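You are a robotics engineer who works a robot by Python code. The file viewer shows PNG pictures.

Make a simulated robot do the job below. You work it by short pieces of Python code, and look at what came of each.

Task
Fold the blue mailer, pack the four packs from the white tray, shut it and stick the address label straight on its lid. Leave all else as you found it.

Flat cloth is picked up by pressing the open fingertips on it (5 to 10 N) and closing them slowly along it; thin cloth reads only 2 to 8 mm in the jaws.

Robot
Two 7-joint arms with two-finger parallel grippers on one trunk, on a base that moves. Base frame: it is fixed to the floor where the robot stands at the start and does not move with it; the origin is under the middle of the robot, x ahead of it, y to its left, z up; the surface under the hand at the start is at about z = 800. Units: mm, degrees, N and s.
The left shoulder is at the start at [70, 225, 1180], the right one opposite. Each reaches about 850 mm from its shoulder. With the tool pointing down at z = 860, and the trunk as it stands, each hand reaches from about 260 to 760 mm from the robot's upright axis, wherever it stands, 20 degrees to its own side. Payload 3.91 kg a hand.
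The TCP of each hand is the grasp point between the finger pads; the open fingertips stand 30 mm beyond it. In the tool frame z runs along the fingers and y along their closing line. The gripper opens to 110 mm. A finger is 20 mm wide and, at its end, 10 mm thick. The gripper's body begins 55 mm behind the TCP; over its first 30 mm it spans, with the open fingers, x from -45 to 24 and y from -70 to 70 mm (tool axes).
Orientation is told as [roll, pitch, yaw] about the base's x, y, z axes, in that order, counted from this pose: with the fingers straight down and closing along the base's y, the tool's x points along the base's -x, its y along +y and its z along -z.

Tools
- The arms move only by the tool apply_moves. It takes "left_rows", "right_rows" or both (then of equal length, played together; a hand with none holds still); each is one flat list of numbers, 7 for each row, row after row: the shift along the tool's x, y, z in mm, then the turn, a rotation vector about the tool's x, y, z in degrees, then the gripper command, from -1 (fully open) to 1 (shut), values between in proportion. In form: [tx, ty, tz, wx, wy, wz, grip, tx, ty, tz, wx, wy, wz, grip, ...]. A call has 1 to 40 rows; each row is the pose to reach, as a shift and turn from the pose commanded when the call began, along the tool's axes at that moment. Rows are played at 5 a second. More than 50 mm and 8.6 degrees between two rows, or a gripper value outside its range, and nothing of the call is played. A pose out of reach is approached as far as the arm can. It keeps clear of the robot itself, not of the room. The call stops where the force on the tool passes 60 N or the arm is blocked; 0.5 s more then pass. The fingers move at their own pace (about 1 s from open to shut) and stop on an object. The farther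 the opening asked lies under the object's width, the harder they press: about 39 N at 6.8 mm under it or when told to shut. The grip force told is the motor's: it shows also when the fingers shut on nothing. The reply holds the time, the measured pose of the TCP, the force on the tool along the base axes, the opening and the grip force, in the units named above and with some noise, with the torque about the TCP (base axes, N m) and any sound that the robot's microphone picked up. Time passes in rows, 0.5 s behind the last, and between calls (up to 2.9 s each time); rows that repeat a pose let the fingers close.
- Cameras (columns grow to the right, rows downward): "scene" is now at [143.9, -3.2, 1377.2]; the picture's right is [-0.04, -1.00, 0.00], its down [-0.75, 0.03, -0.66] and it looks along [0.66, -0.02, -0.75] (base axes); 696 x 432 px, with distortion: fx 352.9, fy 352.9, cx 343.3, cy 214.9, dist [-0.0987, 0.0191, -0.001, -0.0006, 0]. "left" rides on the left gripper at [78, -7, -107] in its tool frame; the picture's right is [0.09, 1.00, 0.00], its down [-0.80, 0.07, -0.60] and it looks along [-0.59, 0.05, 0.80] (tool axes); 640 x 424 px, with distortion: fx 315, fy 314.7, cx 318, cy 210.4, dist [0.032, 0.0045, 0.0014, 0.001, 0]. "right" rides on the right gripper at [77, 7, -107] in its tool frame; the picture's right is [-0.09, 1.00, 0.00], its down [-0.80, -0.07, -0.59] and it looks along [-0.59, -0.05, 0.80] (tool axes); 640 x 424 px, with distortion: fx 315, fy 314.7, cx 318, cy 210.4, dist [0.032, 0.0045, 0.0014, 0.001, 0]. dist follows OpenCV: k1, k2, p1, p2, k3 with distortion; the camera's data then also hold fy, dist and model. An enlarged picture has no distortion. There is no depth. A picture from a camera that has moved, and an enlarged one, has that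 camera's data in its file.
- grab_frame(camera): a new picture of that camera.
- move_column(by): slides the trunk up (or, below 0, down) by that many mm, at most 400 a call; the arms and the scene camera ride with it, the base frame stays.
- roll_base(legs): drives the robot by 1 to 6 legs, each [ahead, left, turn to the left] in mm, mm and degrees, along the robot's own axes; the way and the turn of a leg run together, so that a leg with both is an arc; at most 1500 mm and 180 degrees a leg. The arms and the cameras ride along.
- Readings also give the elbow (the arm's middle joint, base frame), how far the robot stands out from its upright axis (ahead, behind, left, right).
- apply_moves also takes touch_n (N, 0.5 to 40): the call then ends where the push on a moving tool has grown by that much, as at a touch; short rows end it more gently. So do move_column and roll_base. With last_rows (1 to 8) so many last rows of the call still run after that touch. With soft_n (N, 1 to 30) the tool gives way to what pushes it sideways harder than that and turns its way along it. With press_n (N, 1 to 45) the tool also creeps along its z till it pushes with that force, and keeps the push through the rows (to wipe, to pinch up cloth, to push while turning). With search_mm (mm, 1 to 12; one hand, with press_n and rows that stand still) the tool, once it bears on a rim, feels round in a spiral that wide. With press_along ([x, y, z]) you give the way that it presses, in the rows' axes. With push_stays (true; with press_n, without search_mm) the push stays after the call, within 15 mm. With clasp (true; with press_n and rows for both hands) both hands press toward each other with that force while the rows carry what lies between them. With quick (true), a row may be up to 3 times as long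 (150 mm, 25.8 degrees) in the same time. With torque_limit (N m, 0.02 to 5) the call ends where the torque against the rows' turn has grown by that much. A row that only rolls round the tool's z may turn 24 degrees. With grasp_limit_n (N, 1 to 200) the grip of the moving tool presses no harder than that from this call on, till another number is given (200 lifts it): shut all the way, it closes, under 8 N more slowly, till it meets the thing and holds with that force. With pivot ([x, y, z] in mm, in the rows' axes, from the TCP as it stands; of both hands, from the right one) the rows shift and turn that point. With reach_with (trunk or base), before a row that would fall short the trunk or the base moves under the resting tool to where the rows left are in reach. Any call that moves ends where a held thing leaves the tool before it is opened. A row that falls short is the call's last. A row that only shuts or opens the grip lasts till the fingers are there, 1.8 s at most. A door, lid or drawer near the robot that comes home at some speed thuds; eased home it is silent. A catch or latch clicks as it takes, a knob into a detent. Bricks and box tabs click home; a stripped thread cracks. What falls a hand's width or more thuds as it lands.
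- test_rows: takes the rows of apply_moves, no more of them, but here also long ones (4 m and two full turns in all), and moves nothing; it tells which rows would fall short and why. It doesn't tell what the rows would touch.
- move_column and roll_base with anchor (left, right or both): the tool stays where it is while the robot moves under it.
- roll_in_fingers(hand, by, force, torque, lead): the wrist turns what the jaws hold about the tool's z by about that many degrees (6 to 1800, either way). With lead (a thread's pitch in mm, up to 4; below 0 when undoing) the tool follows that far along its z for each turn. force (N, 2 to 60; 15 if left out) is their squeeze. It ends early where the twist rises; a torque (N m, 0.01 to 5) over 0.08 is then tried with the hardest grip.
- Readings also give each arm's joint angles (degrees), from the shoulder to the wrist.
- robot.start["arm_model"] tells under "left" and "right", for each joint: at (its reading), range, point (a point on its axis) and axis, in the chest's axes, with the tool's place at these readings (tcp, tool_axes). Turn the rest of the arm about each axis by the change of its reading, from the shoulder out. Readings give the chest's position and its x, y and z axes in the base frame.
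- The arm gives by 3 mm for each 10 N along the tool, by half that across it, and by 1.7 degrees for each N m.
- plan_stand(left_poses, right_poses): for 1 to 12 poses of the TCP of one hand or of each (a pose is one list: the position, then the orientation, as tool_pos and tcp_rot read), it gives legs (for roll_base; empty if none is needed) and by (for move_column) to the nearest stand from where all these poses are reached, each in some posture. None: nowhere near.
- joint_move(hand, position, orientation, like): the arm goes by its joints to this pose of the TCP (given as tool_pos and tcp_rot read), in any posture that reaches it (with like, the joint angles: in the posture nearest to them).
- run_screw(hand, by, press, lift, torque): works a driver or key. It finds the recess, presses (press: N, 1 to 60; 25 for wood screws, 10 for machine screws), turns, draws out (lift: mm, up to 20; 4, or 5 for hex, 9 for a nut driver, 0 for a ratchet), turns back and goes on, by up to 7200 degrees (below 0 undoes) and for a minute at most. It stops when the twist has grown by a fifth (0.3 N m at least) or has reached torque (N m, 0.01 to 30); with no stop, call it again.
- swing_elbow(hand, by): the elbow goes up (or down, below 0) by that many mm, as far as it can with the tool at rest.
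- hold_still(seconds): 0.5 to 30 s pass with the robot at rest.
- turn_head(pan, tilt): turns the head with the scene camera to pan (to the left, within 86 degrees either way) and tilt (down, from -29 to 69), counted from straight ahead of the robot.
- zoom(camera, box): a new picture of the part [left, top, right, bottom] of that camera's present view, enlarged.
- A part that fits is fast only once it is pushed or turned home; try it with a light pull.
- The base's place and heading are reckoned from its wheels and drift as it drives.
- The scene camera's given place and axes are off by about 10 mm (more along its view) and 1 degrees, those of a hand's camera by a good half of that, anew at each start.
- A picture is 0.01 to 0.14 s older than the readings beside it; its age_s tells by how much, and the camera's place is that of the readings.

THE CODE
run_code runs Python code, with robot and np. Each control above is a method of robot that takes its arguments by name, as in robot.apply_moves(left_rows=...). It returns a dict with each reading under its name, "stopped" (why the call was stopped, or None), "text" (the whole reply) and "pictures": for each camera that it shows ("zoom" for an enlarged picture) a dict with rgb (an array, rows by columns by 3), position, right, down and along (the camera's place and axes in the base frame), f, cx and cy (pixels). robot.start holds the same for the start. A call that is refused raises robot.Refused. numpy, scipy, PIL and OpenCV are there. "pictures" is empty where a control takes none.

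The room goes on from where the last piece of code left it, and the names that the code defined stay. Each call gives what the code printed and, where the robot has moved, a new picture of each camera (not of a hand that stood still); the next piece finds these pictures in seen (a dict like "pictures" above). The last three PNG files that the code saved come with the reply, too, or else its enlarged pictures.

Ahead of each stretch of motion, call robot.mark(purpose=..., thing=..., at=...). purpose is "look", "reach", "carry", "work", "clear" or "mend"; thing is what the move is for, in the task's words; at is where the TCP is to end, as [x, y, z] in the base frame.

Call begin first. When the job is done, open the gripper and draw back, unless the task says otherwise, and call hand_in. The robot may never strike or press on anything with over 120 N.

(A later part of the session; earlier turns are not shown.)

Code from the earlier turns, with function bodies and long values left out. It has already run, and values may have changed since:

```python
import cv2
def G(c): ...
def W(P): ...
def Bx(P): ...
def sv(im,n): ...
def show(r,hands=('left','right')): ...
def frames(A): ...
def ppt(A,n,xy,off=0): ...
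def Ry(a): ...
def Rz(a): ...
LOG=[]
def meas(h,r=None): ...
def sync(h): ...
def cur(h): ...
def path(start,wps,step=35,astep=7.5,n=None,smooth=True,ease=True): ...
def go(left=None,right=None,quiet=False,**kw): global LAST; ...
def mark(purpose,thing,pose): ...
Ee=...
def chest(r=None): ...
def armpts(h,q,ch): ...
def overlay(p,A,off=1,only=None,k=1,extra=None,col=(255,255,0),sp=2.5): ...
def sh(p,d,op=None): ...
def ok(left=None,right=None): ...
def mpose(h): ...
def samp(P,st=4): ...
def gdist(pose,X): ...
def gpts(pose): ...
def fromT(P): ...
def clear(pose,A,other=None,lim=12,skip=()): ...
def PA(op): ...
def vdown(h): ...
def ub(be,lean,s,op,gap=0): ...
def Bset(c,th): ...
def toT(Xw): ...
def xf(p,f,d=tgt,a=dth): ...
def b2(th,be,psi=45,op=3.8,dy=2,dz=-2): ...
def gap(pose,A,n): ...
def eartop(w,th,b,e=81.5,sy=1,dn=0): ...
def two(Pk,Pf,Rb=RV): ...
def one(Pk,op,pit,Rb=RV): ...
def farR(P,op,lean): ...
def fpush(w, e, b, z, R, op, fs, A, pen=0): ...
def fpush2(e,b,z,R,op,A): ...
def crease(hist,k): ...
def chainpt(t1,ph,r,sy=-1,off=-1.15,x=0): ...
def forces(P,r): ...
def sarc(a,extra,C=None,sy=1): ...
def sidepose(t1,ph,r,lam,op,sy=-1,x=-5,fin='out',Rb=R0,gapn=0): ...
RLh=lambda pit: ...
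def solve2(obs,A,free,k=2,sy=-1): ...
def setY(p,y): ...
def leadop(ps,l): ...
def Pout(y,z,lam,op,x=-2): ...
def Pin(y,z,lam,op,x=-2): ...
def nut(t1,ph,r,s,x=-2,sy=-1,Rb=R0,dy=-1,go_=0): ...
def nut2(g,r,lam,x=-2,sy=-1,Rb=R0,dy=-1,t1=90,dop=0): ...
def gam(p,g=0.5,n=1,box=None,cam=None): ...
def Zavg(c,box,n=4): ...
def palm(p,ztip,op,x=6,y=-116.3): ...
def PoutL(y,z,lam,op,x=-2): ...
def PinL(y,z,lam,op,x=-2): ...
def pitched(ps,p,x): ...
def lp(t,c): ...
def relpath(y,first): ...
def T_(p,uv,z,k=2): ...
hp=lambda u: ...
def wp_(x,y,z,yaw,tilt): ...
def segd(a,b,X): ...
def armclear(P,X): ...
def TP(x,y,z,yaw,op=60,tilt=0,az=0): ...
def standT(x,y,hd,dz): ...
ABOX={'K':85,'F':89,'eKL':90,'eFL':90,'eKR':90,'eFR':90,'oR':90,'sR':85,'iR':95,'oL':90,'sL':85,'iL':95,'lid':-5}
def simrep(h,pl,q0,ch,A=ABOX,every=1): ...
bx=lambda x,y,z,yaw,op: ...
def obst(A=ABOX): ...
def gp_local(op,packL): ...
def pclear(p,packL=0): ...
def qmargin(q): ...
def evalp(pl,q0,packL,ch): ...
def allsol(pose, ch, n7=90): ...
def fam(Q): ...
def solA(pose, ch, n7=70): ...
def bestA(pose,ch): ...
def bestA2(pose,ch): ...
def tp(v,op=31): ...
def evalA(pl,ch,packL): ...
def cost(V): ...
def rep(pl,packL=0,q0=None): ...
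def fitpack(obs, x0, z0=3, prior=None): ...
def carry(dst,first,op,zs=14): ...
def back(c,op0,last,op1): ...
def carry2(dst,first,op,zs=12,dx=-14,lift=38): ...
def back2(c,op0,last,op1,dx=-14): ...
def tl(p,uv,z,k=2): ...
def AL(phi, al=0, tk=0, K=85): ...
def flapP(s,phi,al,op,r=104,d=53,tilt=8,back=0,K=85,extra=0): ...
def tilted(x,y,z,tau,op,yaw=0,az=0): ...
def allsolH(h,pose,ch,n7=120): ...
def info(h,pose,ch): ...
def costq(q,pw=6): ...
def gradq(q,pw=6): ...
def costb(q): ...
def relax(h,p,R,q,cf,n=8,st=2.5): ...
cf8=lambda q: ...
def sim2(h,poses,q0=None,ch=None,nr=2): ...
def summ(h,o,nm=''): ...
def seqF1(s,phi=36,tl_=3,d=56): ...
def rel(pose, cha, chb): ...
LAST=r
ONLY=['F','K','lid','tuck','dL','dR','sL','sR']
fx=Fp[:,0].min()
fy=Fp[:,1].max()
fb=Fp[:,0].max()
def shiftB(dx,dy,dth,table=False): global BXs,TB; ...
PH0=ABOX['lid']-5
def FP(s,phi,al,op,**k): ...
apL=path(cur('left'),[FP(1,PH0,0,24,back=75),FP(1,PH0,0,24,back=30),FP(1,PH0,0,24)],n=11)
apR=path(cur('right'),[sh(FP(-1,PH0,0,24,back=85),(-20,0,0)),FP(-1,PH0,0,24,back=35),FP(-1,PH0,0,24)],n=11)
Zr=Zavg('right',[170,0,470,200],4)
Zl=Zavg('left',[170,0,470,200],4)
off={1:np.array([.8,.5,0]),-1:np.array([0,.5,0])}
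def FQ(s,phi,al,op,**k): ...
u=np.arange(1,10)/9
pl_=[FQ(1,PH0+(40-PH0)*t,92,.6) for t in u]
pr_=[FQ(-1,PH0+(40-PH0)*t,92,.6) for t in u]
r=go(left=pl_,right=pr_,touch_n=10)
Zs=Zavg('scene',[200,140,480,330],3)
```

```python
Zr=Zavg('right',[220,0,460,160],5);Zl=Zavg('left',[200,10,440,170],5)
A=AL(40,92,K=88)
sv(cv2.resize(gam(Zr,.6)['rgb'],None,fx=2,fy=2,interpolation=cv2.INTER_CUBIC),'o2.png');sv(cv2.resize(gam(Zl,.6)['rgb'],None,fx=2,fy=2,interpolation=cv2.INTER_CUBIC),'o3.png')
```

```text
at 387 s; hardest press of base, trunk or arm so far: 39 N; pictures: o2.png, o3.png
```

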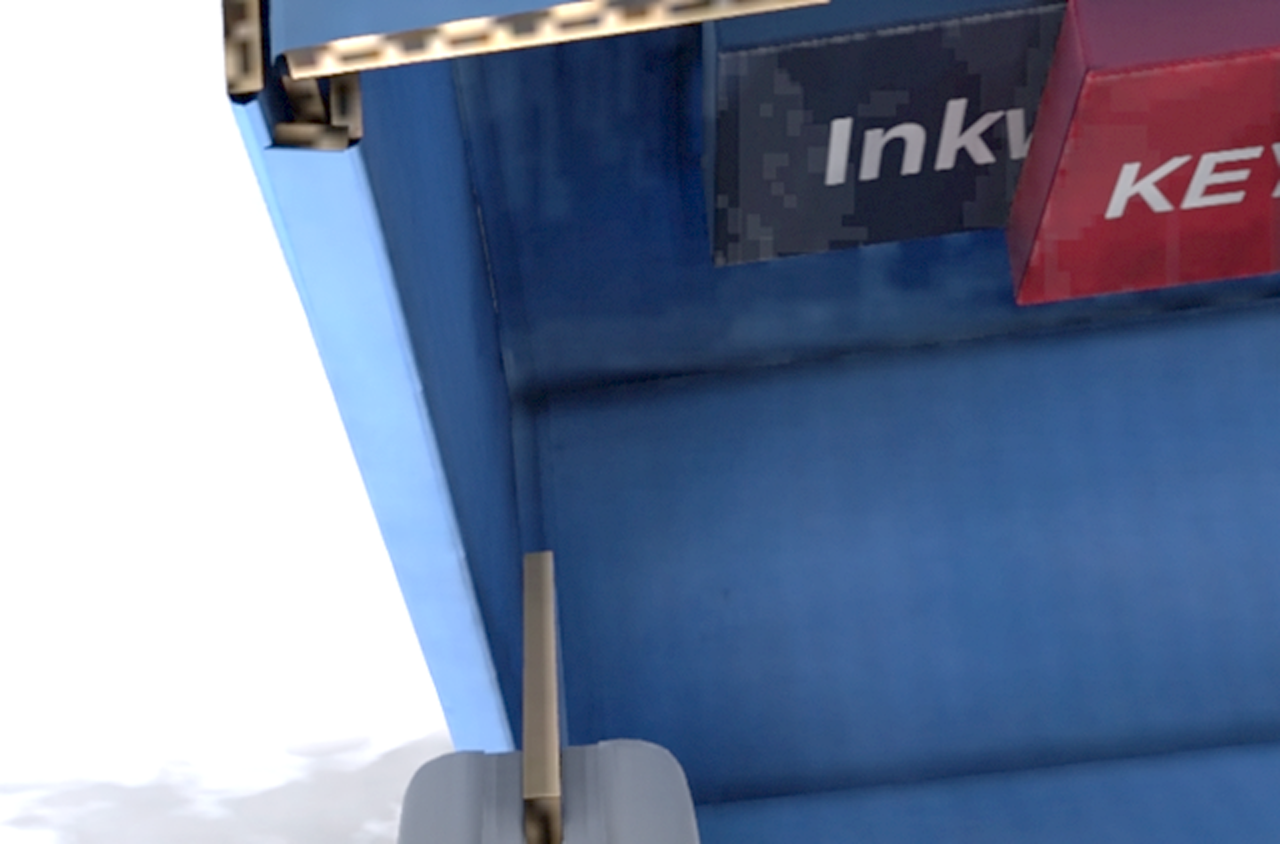

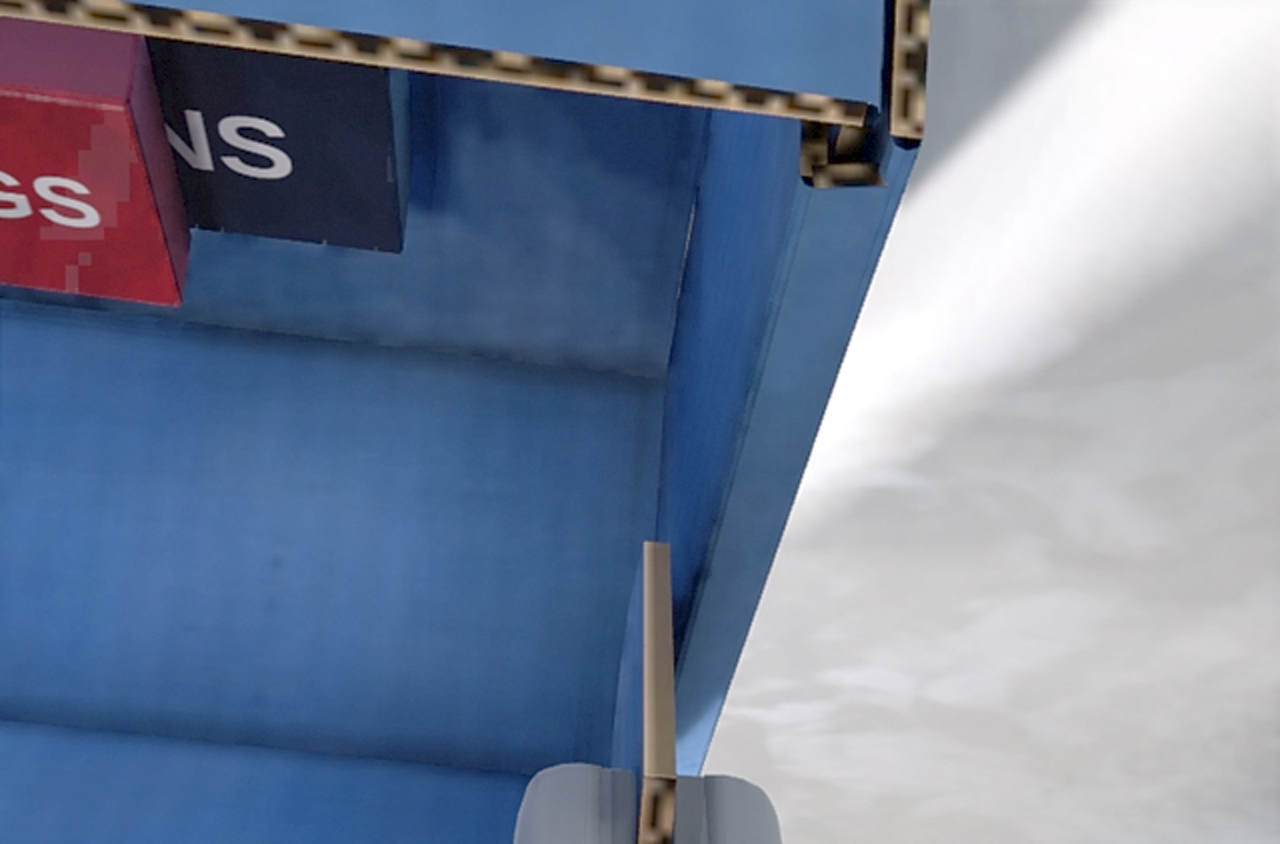

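```python
oR=(Zr,[('F',(fx,-fy),(290,66)),('dR',(217.3,-177.6),(538,552)),('dR',(271.4,-177.6),(543,797))])
oL=(Zl,[('F',(fx,fy),(872,116)),('dL',(217.3,177.6),(656,543)),('dL',(271.4,177.6),(659,779))])
oS=(Zs,[('F',(-143.9,0),(672,714)),('K',(153.3,117.4),(440,423)),('K',(153.3,-117.4),(910,416)),('lid',(302.2,109.2),(403,463)),('lid',(302.2,-109.2),(926,456))])
A=AL(40,92,K=87)
for o in([oR,oL],[oS,oR,oL]): s_=solve2(o,A,['dx','dy','dth','K','lid','dL','dR'])
sv(overlay(gam(Zs,.7),A,k=2,only=['F','K'],sp=6),'o1.png')
```

```text
{'dx': 5.8, 'dy': -0.1, 'dth': 1.1, 'K': 88.3, 'lid': 42.2, 'dL': 92.6, 'dR': 93.4} res [-8.  4.  4. -3. -3. -2.  9.  2.  3.  3. -2.  3.]
{'dx': 5.8, 'dy': -0.2, 'dth': 1.1, 'K': 88.7, 'lid': 41.7, 'dL': 92.5, 'dR': 93.5} res [ -0.  -3.   3.   1. -12.  -1.   0.   0.  -5.  -3. -10.   2.   4.  -4.  -3.  -3.   8.   3.   3.   2.  -2.   3.]
at 387 s; hardest press of base, trunk or arm so far: 39 N; pictures: o1.png
```

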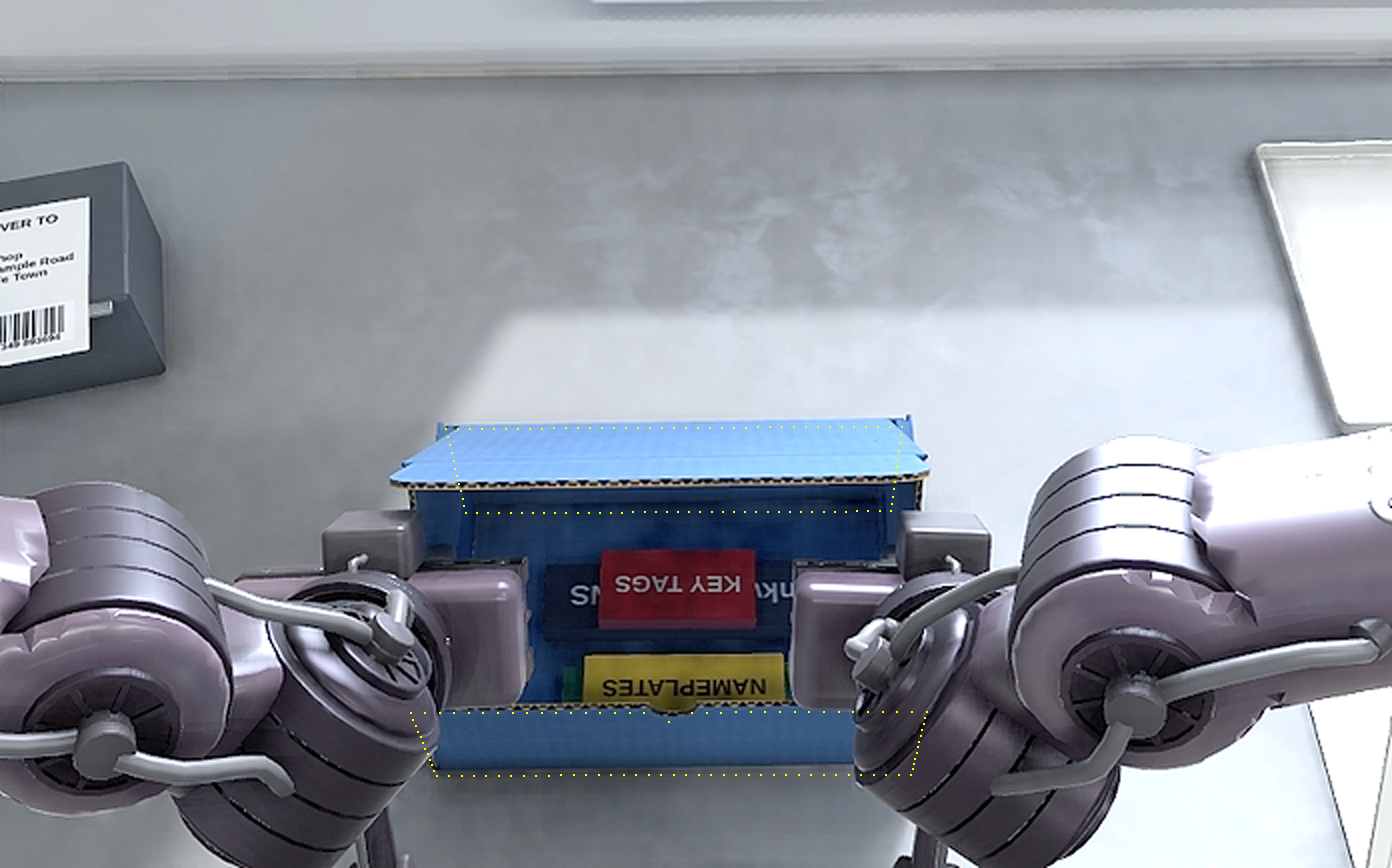

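```python
shiftB(5.8,-0.2,1.0);KK=88.5
def AK(phi,tk=0,al=88): return AL(phi,al,tk,KK)
H=ppt(AK(40),'lid',(153.3,0),0);print(H)
def rotH(p,deg): Q=Ry(-deg);return (H+Q@(p[0]-H),Q@p[1],p[2])
cL,cR=cur('left'),cur('right')
eL=[rotH(cL,a) for a in(2.2,4.4,6.6)];eR=[rotH(cR,a) for a in(2.2,4.4,6.6)]
A=AK(47)
def onlid(phi,r,y,tau,yaw,gp=0.,op=0):
    A=AK(phi);n=-frames(A)['lid'][0][:,2];P=ppt(A,'lid',(153.3+r,y),0)
    p=tilted(*P,tau,op,yaw);X=gpts(p);X=X[(X-p[0])@p[1][:,2]>5];dd=((X-P)@n).min();return sh(p,n*(1.4+gp-dd))
bs=onlid(47,88,35,0,-85,gp=3);print(bs[0]+30*bs[1][:,2],clear(bs,A,lim=30))
p0=sh(eL[-1],(0,0,0),15);zL=p0[1][:,2]
wl=[sh(p0,-zL*30+[0,5,0],15),tilted(-62,140,160,38,10,-10),tilted(-15,152,190,18,0,-45),tilted(22,95,180,4,0,-75),sh(bs,(8,8,12)),bs]
plL=path(p0,wl,step=35)
print(len(plL));print([clear(p,A,lim=20,other=eR[-1]) for p in plL])
summ('left',sim2('left',eL+plL));ok(left=eL+plL,right=eR+[eR[-1]]*len(plL))
```

```text
[77.9  0.  78.4]
[ 21.6  35.  147. ] lid/f-:3
16
['tuck/bump:13 dL/f-:5', 'tuck/bump:13 dL/f-:10', 'tuck/body:18 dL/f-:18', 'tuck/body:20', '', '', '', '', '', '', '', '', '', '', 'lid/f-:20', 'lid/f-:3']
    l  err 0.2 mg 8 qend [87, 11, -115, 65, -65, 8, 63] elb y 229.0 439.0 z 499.0 board 312
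at 387 s; hardest press of base, trunk or arm so far: 39 N; pictures: scene
```

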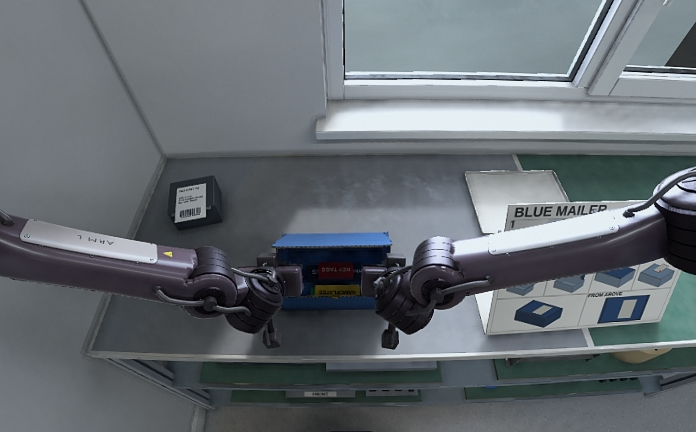

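```python
mark('work','lid of the blue mailer',eR[-1])
r=go(left=eL,right=eR,quiet=True);print(r['stopped'],r['left_force'],r['right_force'])
if not r['stopped'] and max(np.linalg.norm(r[h+'_force']) for h in('left','right'))<14:
    mark('reach','lid of the blue mailer',bs)
    r=go(left=[p0]+plL)
    show(r,['right'])
    Zs=Zavg('scene',[200,140,480,330],3);sv(overlay(gam(Zs,.7),A,k=2,only=['F','K','lid','tuck'],sp=6),'o1.png')
```

```text
None [0.8, 3.7, 2.8] [-0.2, -1.8, -1.8]
t 393.0 stopped: None
l tcp [ 22.4  34.3 181.9] tip [ 22.3  34.3 151.9] rpyB [ -0.2   0.  -85.4] F [ 0.5  0.2 -0.1] T [-0.02, 0.03, 0.0] op 0.1 gf 28.6
   q [83.2, 12.9, -106.9, 65.1, -70.4, 1.5, 59.3] elbow [-157.8  237.4  542.3]
  > left joints allow a turn about the tool's z of: [250.0, -120.0]
  > hardest press of base, trunk or arm so far: 39 N
  > stops so far: 3
t 393.0 stopped: None
r tcp [ -61.9 -105.9  130.6] tip [ -39.3 -106.5  110.9] rpyB [  2.3 -48.9  -4.5] F [-0.7 -0.2 -1.2] T [-0.16, 0.26, -0.05] op 1.7 gf 38.9
   q [74.8, 24.1, -128.7, 103.7, -17.1, -68.8, 143.1] elbow [-199.9 -364.5  496.7]
  > left joints allow a turn about the tool's z of: [250.0, -120.0]
  > hardest press of base, trunk or arm so far: 39 N
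  > stops so far: 3
at 393 s; hardest press of base, trunk or arm so far: 39 N; pictures: scene, right, left, o1.png
```

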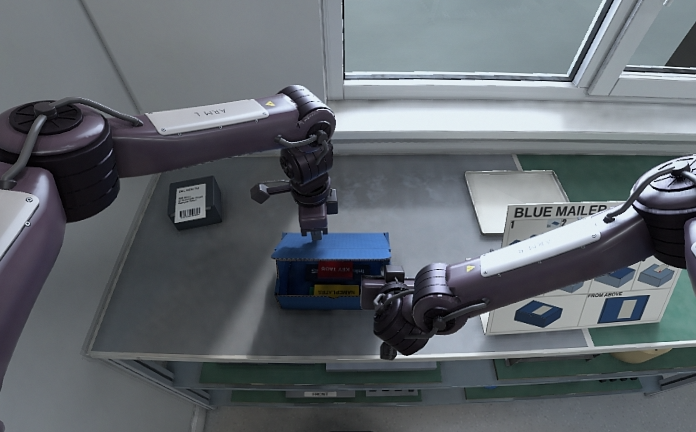

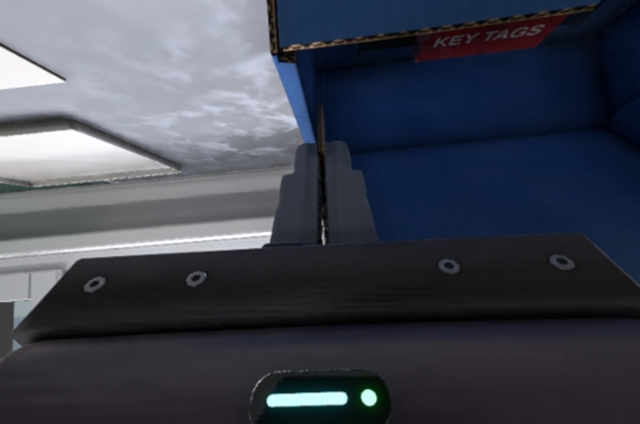

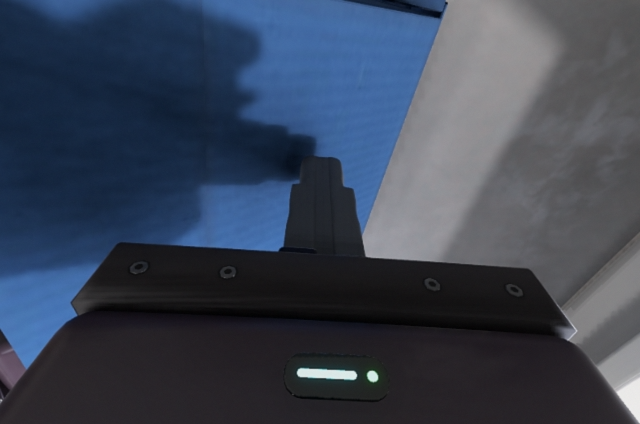

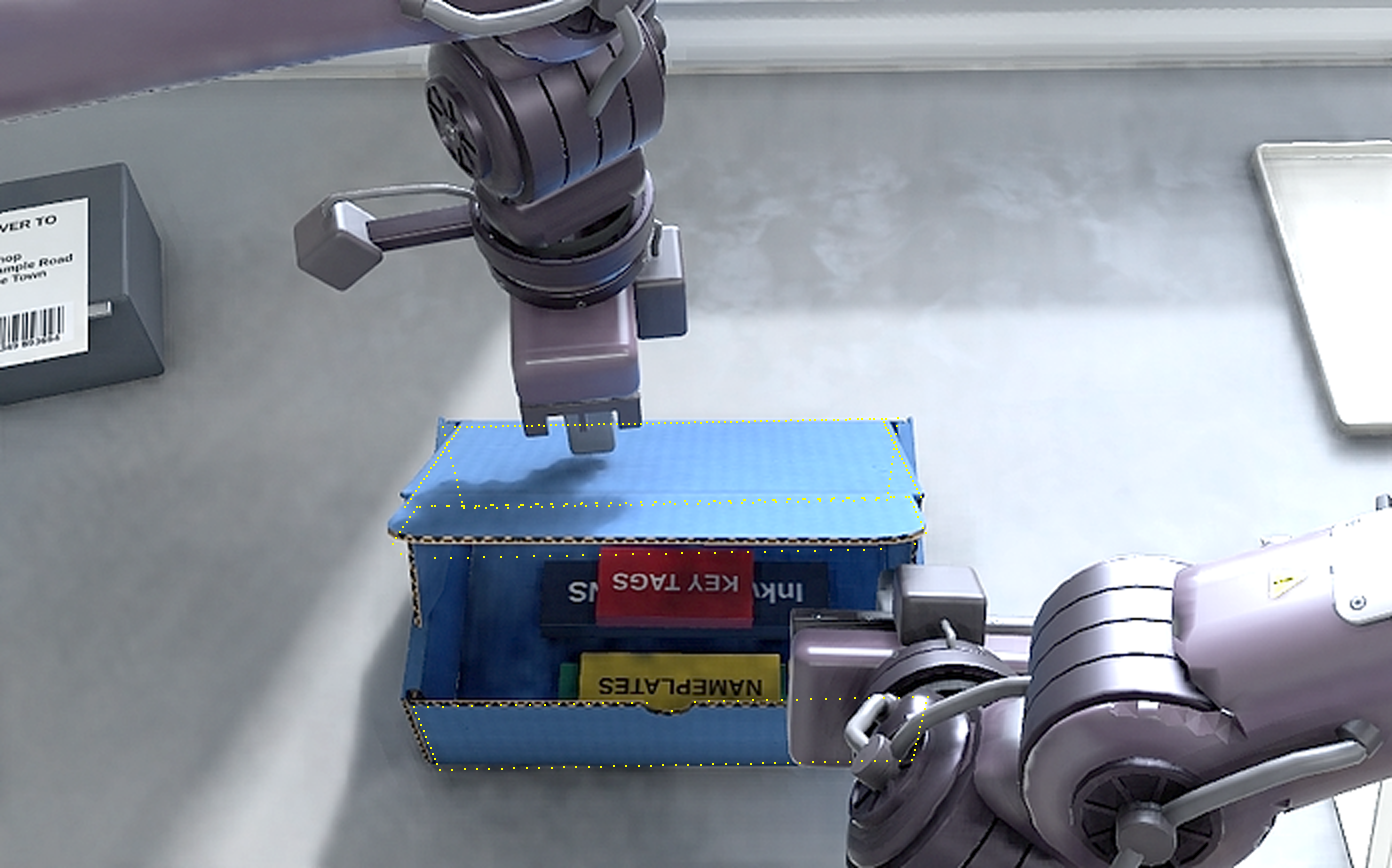

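```python
def tuckP(phi,tk,tau,yaw,op,s=71.9,y=-8,gp=0):
    A=AK(phi,tk);Rt=frames(A)['tuck'][0];n=-Rt[:,2]
    p=tilted(0,0,0,tau,op,yaw);z=p[1][:,2];psi=phi+tk
    if s>=71.9 and psi-90<=tau:   # edge on the fingertip's flat
        E=ppt(A,'tuck',(374.1,y),-1.4);return tilted(*(E-gp*z),tau,op,yaw)
    X=gpts(p);X=X[(X-p[0])@z>25];dd=(X@n).min();Xc=X[X@n<dd+.3].mean(0);Xc[1]=0
    P=ppt(A,'tuck',(302.2+min(s,71.9-abs(np.linalg.norm(Xc))),y),-1.4)
    return tilted(*(P-Xc+gp*n),tau,op,yaw)
def segseg(a,b,c,d):
    t=np.linspace(0,1,12)[:,None];X=c+t*(d-c);return segd(a,b,X)
def armarm(PL,PR): return min(segseg(PL[i],PL[i+1],PR[j],PR[j+1]) for i in(3,4,5) for j in(3,4,5))-105
qLnow=np.array(LAST['left_joint angles']);PLn=armpts('left',qLnow,chest())
c=cur('right');p0=sh(c,(0,0,0),15);zR=p0[1][:,2]
for yaw in(0,20,40):
  for t0_ in(20,30):
    pre=tuckP(46,0,t0_,yaw,30,gp=12)
    pl=path(p0,[sh(p0,-zR*32,15),tilted(-112,-75,190,42,22,yaw*.4),tilted(-112,-25,245,t0_+4,28,yaw*.9),pre],step=35)
    fo=[tuckP(46,tk,np.interp(tk,[0,110],[t0_,40]),yaw,30) for tk in np.linspace(0,110,12)]+[tuckP(ph,110,40,yaw,30,s=s_) for ph,s_ in((54,55),(62,45),(70,35))]
    o=sim2('right',pl+fo);print(yaw,t0_,len(pl),'armarm',round(min(armarm(PLn,x[3]) for x in o)),[round(qmargin(x[0])) for x in o]);summ('right',o)
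    print('   ',[clear(p,AK(46),other=bs,lim=12) for p in pl][2:]);print('   ',[round(gdist(bs,gpts(p))[0]) for p in fo])
```

```text
0 20 7 armarm 55 [19, 28, 23, 21, 16, 10, 9, 12, 14, 17, 20, 23, 26, 28, 31, 34, 36, 38, 40, 42, 42, 41]
    r  err 0.2 mg 9 qend [27, 18, -86, 93, 36, -69, 51] elb y -424.0 -230.0 z 287.0 board 218
    ['', '', '', '', 'tuck/f+:11 other/body:39']
    [35, 44, 52, 60, 67, 69, 70, 69, 66, 63, 58, 53, 61, 67, 75]
0 30 7 armarm 81 [19, 27, 24, 21, 21, 17, 17, 19, 20, 22, 24, 26, 28, 30, 32, 34, 36, 38, 40, 42, 43, 42]
    r  err 0.2 mg 17 qend [29, 19, -87, 93, 32, -70, 56] elb y -424.0 -292.0 z 301.0 board 217
    ['', '', '', '', 'tuck/f+:11']
    [36, 44, 52, 61, 69, 76, 78, 76, 71, 66, 59, 53, 61, 67, 75]
20 20 8 armarm 55 [19, 26, 24, 22, 21, 13, 9, 9, 11, 14, 17, 20, 23, 26, 28, 31, 34, 36, 37, 39, 40, 41, 42]
    r  err 0.2 mg 9 qend [38, 21, -95, 95, 13, -73, 61] elb y -421.0 -224.0 z 287.0 board 216
    ['', '', '', '', '', 'tuck/f+:11']
    [40, 47, 54, 62, 66, 69, 70, 69, 66, 63, 59, 55, 66, 74, 81]
20 30 7 armarm 81 [19, 27, 24, 21, 20, 16, 16, 18, 20, 22, 24, 26, 28, 30, 32, 34, 36, 37, 39, 40, 41, 42]
    r  err 0.2 mg 16 qend [39, 21, -96, 95, 11, -73, 64] elb y -422.0 -280.0 z 298.0 board 217
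    ['', '', '', '', 'tuck/f+:11']
    [41, 48, 55, 62, 69, 76, 78, 75, 71, 66, 61, 55, 66, 74, 81]
40 20 9 armarm 55 [19, 25, 25, 22, 21, 19, 12, 9, 9, 11, 14, 17, 20, 23, 26, 28, 31, 34, 36, 37, 38, 40, 41, 42]
    r  err 0.1 mg 9 qend [42, 21, -98, 95, 5, -73, 52] elb y -419.0 -218.0 z 286.0 board 217
    ['', '', '', '', '', '', 'tuck/f+:11 other/body:38']
    [34, 41, 47, 54, 61, 67, 68, 67, 65, 62, 59, 55, 67, 78, 86]
40 30 8 armarm 81 [19, 25, 25, 22, 21, 19, 16, 16, 18, 20, 22, 24, 26, 28, 30, 32, 35, 36, 38, 39, 40, 41, 42]
    r  err 0.1 mg 16 qend [45, 20, -100, 95, -3, -73, 62] elb y -419.0 -275.0 z 297.0 board 217
    ['', '', '', '', '', 'tuck/f+:11']
    [36, 42, 48, 55, 62, 68, 73, 74, 69, 65, 60, 55, 67, 78, 86]
at 393 s; hardest press of base, trunk or arm so far: 39 N; pictures: none, as the robot has not moved
```

```python
sync('left');cl=cur('left');sync('right');c=cur('right');p0=sh(c,(0,0,0),15);zR=p0[1][:,2]
pre=tuckP(46,0,27,0,30,gp=14)
pl=path(p0,[sh(p0,-zR*32,15),tilted(-114,-75,190,42,22),tilted(-114,-25,248,31,28),pre],step=28)
plL=path(cl,[sh(cl,(0,0,-7.5))],n=len(pl))
print([clear(p,AK(46),other=bs,lim=12) for p in pl]);ok(left=plL,right=pl)
mark('reach','tuck flap of the blue mailer',pre)
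r=go(left=[cl]+plL,right=[p0]+pl)
Zs=Zavg('scene',[200,140,480,330],3);sv(overlay(gam(Zs,.7),AK(46),k=2,only=['F','K','lid','tuck'],sp=6),'o1.png')
Zr=Zavg('right',[100,0,540,290],4);sv(overlay(gam(Zr,.7),AK(46),k=2,only=['F','K','lid','tuck','dL','dR'],sp=4,off=0),'o2.png')
```

```text
['dR/f-:3', '', '', '', '', '', '', '', '']
t 397.3 stopped: None
l tcp [ 21.   32.8 172. ] tip [ 20.9  32.8 142. ] rpyB [ -0.2   0.  -85.4] F [-0.1 -1.1  4. ] T [0.01, 0.03, 0.01] op 0.1 gf 28.2
   q [83.2, 11.9, -109.0, 64.2, -68.8, 2.6, 59.7] elbow [-158.9  235.1  542.8]
r tcp [-101.1   -5.5  270.5] tip [-87.3  -5.3 243.9] rpyB [  0.1 -27.4   0.5] F [ 0.3 -0.2  0.2] T [-0.0, -0.02, -0.04] op 29.7 gf 0.1
   q [13.2, 4.8, -43.6, 113.8, -31.9, -101.1, 73.3] elbow [-378.3 -266.6  296.1]
  > left joints allow a turn about the tool's z of: [250.0, -120.0]
  > right joints allow a turn about the tool's z of: [160.0, -40.0]
  > hardest press of base, trunk or arm so far: 39 N
  > stops so far: 3
at 397 s; hardest press of base, trunk or arm so far: 39 N; pictures: scene, right, left, o1.png, o2.png
```

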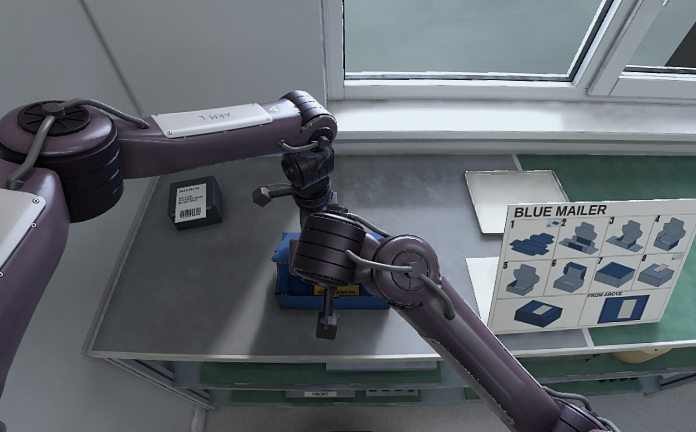

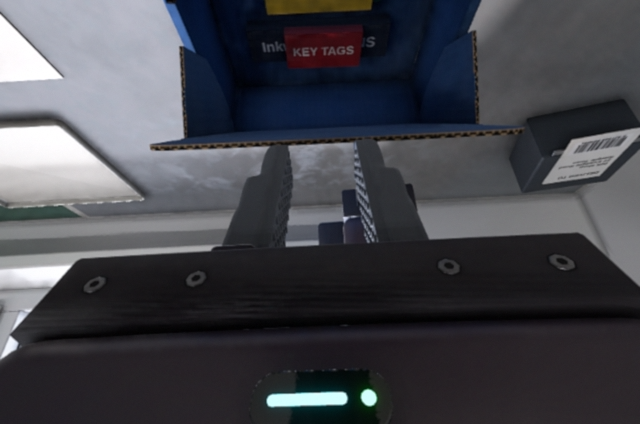

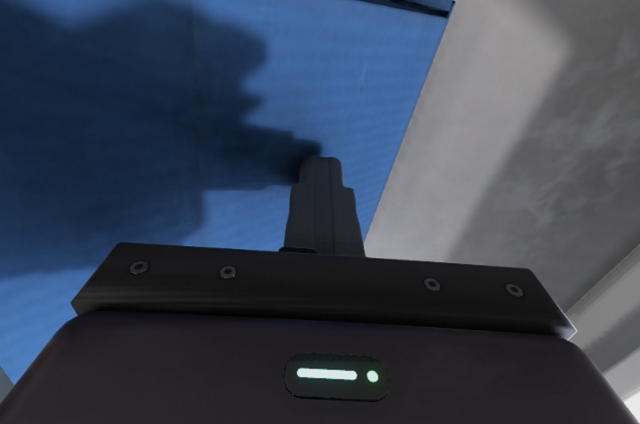

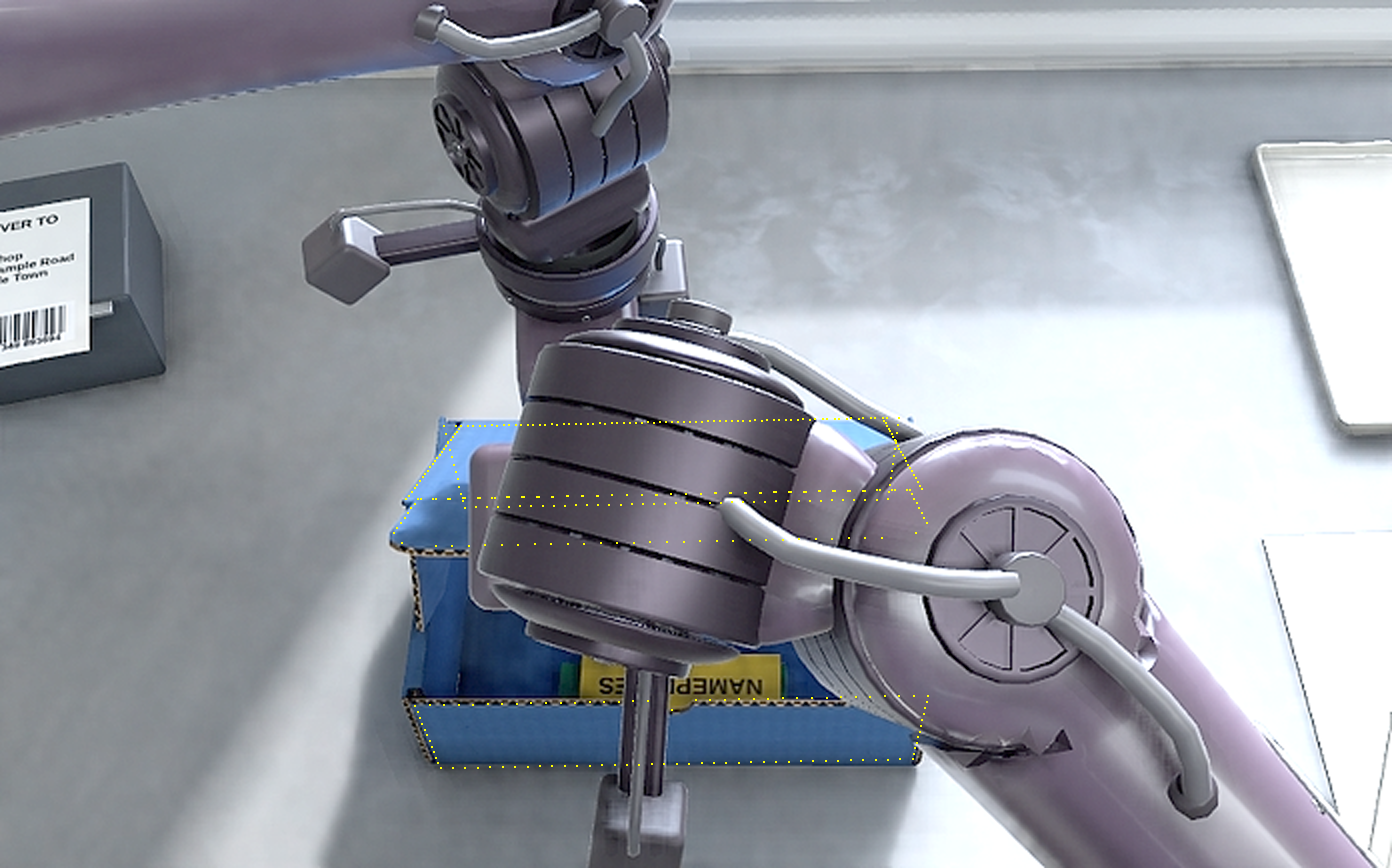

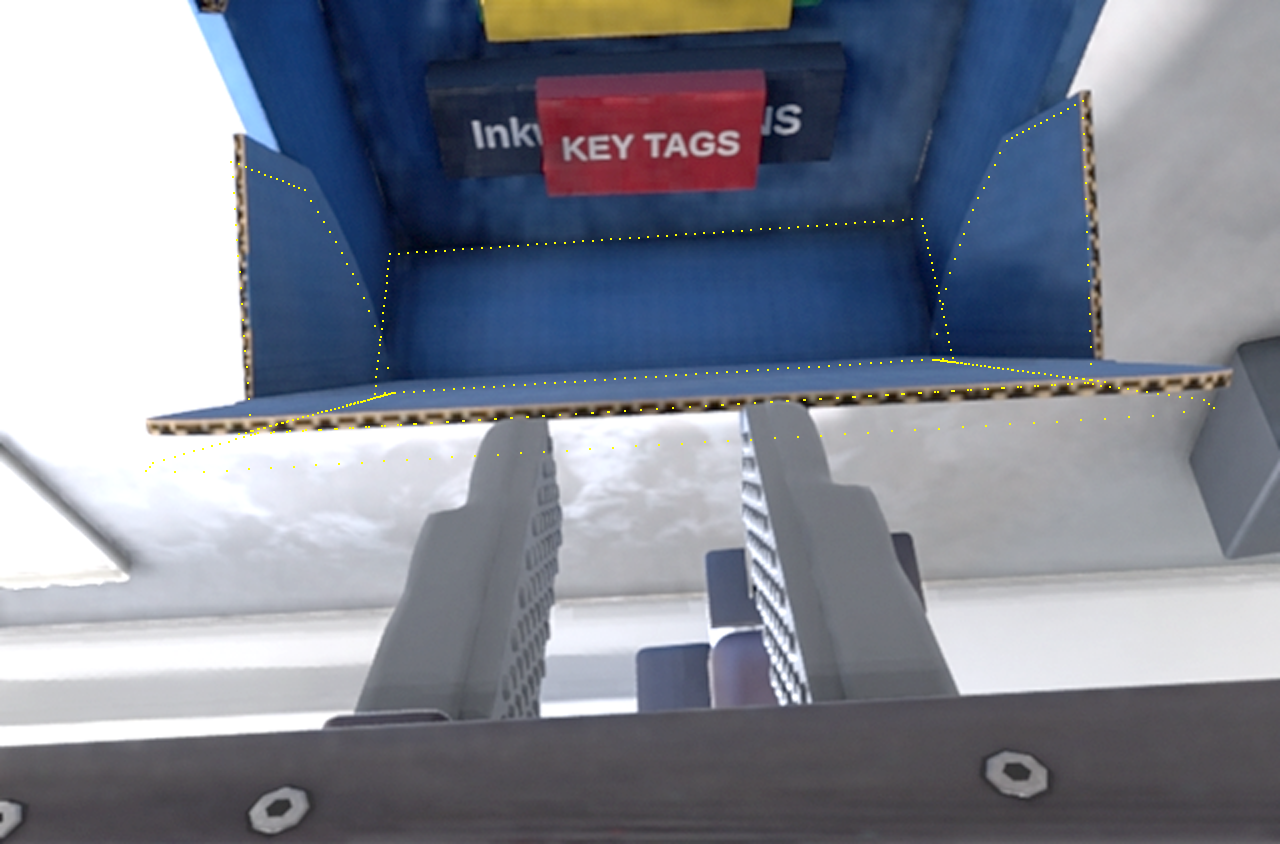

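```python
oR=(Zr,[('dR',(271.4,-177.6),(240,135)),('dL',(271.4,177.6),(1085,91)),('tuck',(368.1,-98.2),(149,427)),('tuck',(368.1,98.2),(1230,378)),('dR',(217.3,-177.6),(310,168))])
oS=(Zs,[('K',(153.3,117.4),(441,420)),('lid',(302.2,109.2),(403,503)),('F',(fx,fy),(412,702)),('F',(fb,fy),(436,768)),('F',(fb,-fy),(916,765))])
for o in([oR],[oS,oR]): s_=solve2(o,AK(46),['dx','dy','dth','lid','dL','dR']+(['tuck'] if len(o)>1 else []))
A=AK(46);A.update({k:v for k,v in s_.items() if k in A})
pm,Rm=meas('right');E=W(Rz(s_['dth'])@ppt(A,'tuck',(374.1,-5),-1.4)+[s_['dx'],s_['dy'],0]);print('tuck edge in tool frame',Rm.T@(E-pm),Bx(E))
```

```text
{'dx': -1.4, 'dy': 1.4, 'dth': -1.4, 'lid': 49.0, 'dL': 88.7, 'dR': 89.3} res [ 0. -1.  0.  2. -3. -0.  3.  0.  0.  4.]
{'dx': -0.8, 'dy': 1.1, 'dth': -1.2, 'lid': 49.4, 'dL': 88.1, 'dR': 89.2, 'tuck': -1.2} res [ 4.  1. -1.  2. -4.  1. -2. -2. -9.  2.  0. -1. -0. -0. -3.  1. -1. -1.  0.  5.]
tuck edge in tool frame [ 5.   3.2 44.8] [-84.9  -2.1 228.4]
at 397 s; hardest press of base, trunk or arm so far: 39 N; pictures: none, as the robot has not moved
```

```python
shiftB(-1,1.2,-1.25);sync('right')
PH=48
tau=lambda tk:np.interp(tk,[0,110],[27,42])
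fo=[tuckP(PH,0,27,0,30,gp=6,y=-3)]+[tuckP(PH,tk,tau(tk),0,30,gp=-1,y=-3) for tk in(2,8,15,23,31,39,47,55)]
fo2=[tuckP(PH,tk,tau(tk),0,30,gp=-1,y=-3) for tk in(63,71,79,87,95,103,110)]+[tuckP(ph,110,42,0,30,s=s_,y=-3) for ph,s_ in((54,55),(62,45),(70,35))]
o=sim2('right',fo+fo2);summ('right',o);print([round(qmargin(x[0])) for x in o]);ok(right=fo+fo2)
print([(p[0]+30*p[1][:,2]).round(0).tolist() for p in fo+fo2])
mark('work','tuck flap of the blue mailer',fo2[6])
r=go(right=fo);show(r,['left'])
Zr=Zavg('right',[100,0,540,290],4);sv(overlay(gam(Zr,.7),AK(PH,55),k=2,only=['F','K','lid','tuck','dL','dR'],sp=4,off=0),'o2.png')
```

```text
r  err 0.2 mg 15 qend [30, 16, -92, 90, 38, -70, 55] elb y -356.0 -281.0 z 298.0 board 247
[15, 17, 18, 20, 21, 23, 25, 27, 28, 30, 32, 34, 35, 37, 38, 40, 41, 40, 39]
[[-88.0, -3.0, 232.0], [-86.0, -3.0, 224.0], [-91.0, -3.0, 218.0], [-96.0, -3.0, 211.0], [-100.0, -3.0, 202.0], [-103.0, -3.0, 192.0], [-104.0, -3.0, 182.0], [-104.0, -3.0, 172.0], [-103.0, -3.0, 162.0], [-100.0, -3.0, 153.0], [-96.0, -3.0, 144.0], [-90.0, -3.0, 135.0], [-85.0, -3.0, 128.0], [-78.0, -3.0, 122.0], [-71.0, -3.0, 117.0], [-64.0, -3.0, 114.0], [-67.0, -3.0, 106.0], [-69.0, -3.0, 97.0], [-71.0, -3.0, 87.0]]
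t 399.6 stopped: None
r tcp [-118.    -4.4  188.8] tip [-100.9   -4.4  164.2] rpyB [  0.4 -34.8  -0.7] F [-0.8  0.7  1. ] T [0.01, -0.01, 0.05] op 29.7 gf 0.1
   q [30.5, 20.7, -73.6, 108.4, -24.6, -87.0, 99.8] elbow [-307.3 -349.4  341.1]
  > right joints allow a turn about the tool's z of: [160.0, -320.0]
  > hardest press of base, trunk or arm so far: 39 N
  > stops so far: 3
t 399.6 stopped: None
l tcp [ 20.8  33.3 169.4] tip [ 20.7  33.2 139.4] rpyB [ -0.1   0.  -84.2] F [ 0.1 -0.5 -0.6] T [-0.01, -0.01, -0.03] op 0.1 gf 28.8
   q [83.0, 12.0, -109.0, 64.2, -68.6, 2.5, 59.7] elbow [-160.3  230.5  542.3]
  > right joints allow a turn about the tool's z of: [160.0, -320.0]
  > hardest press of base, trunk or arm so far: 39 N
  > stops so far: 3
Traceback (most recent call last):
  File "code214", line 11, in <module>
    Zr=Zavg('right',[100,0,540,290],4);sv(overlay(gam(Zr,.7),AK(PH,55),k=2,only=['F','K','lid','tuck','dL','dR'],sp=4,off=0),'o2.png')
  File "code120", line 4, in Zavg
    L=[Zm(c,box) for _ in range(n)];q=dict(L[0]);q['rgb']=np.mean([l['rgb'] for l in L],0).astype(np.uint8);return q
       ~~^^^^^^^
  File "code8", line 7, in Zm
    p=robot.zoom(camera=c,box=[int(b) for b in box])['pictures']['zoom']; return corr(p,E[c])
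                                                                                        ~^^^
IndexError: only integers, slices (`:`), ellipsis (`...`), numpy.newaxis (`None`) and integer or boolean arrays are valid indices
at 400 s; hardest press of base, trunk or arm so far: 39 N; pictures: scene, right, 719_zoom.png
```

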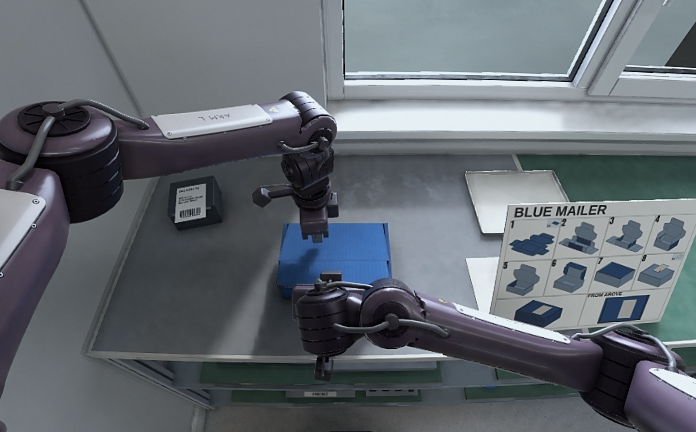

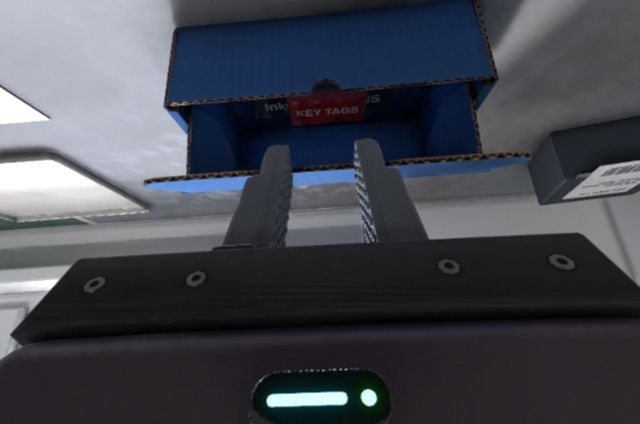

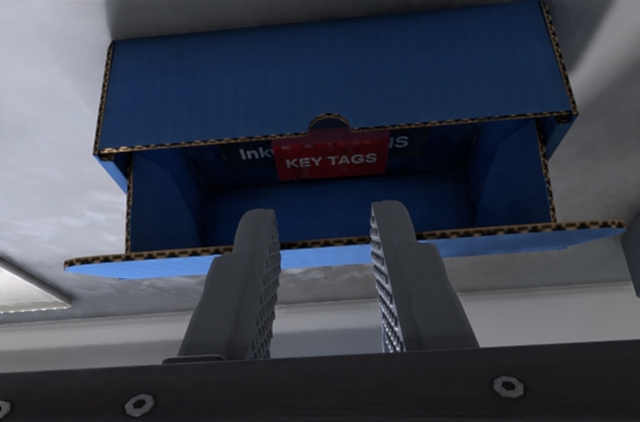

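```python
print(Ee)
E=Ee;ECAM=dict(Ee)
# check: stored corrected right picture vs tool pose then
rr=LOG[-2];pm_,Rm_=meas('right',rr);print(Rm_.T@(Zr['position']-pm_),(Rm_.T@Zr['along']).round(4))
Zr=Zavg('right',[100,0,540,290],4);pm,Rm=meas('right');print(Rm.T@(Zr['position']-pm),(Rm.T@Zr['along']).round(4))
sv(cv2.resize(gam(Zr,.6)['rgb'],None,fx=2,fy=2,interpolation=cv2.INTER_CUBIC),'o2.png')
Zs=Zavg('scene',[200,170,480,360],3);sv(cv2.resize(gam(Zs,.7)['rgb'],None,fx=2,fy=2,interpolation=cv2.INTER_CUBIC),'o1.png')
Zl=G('left');sv(cv2.resize(gam(Zl,.7)['rgb'],None,fx=2,fy=2,interpolation=cv2.INTER_CUBIC),'o3.png')
```

```text
{'scene': array([-6.9,  9.1, 24.1,  0.6,  0.8, -0.1]), 'left': array([ -0.1,   2.4, -10.5,  -0.6,   0.1,   0. ]), 'right': array([-3.3,  4.5,  2.8, -0.4, -0.5,  0.9])}
[  72.5    4.8 -107. ] [-0.6 -0.   0.8]
[  73.3    2.7 -107.6] [-0.6 -0.   0.8]
at 400 s; hardest press of base, trunk or arm so far: 39 N; pictures: o2.png, o1.png, o3.png
```

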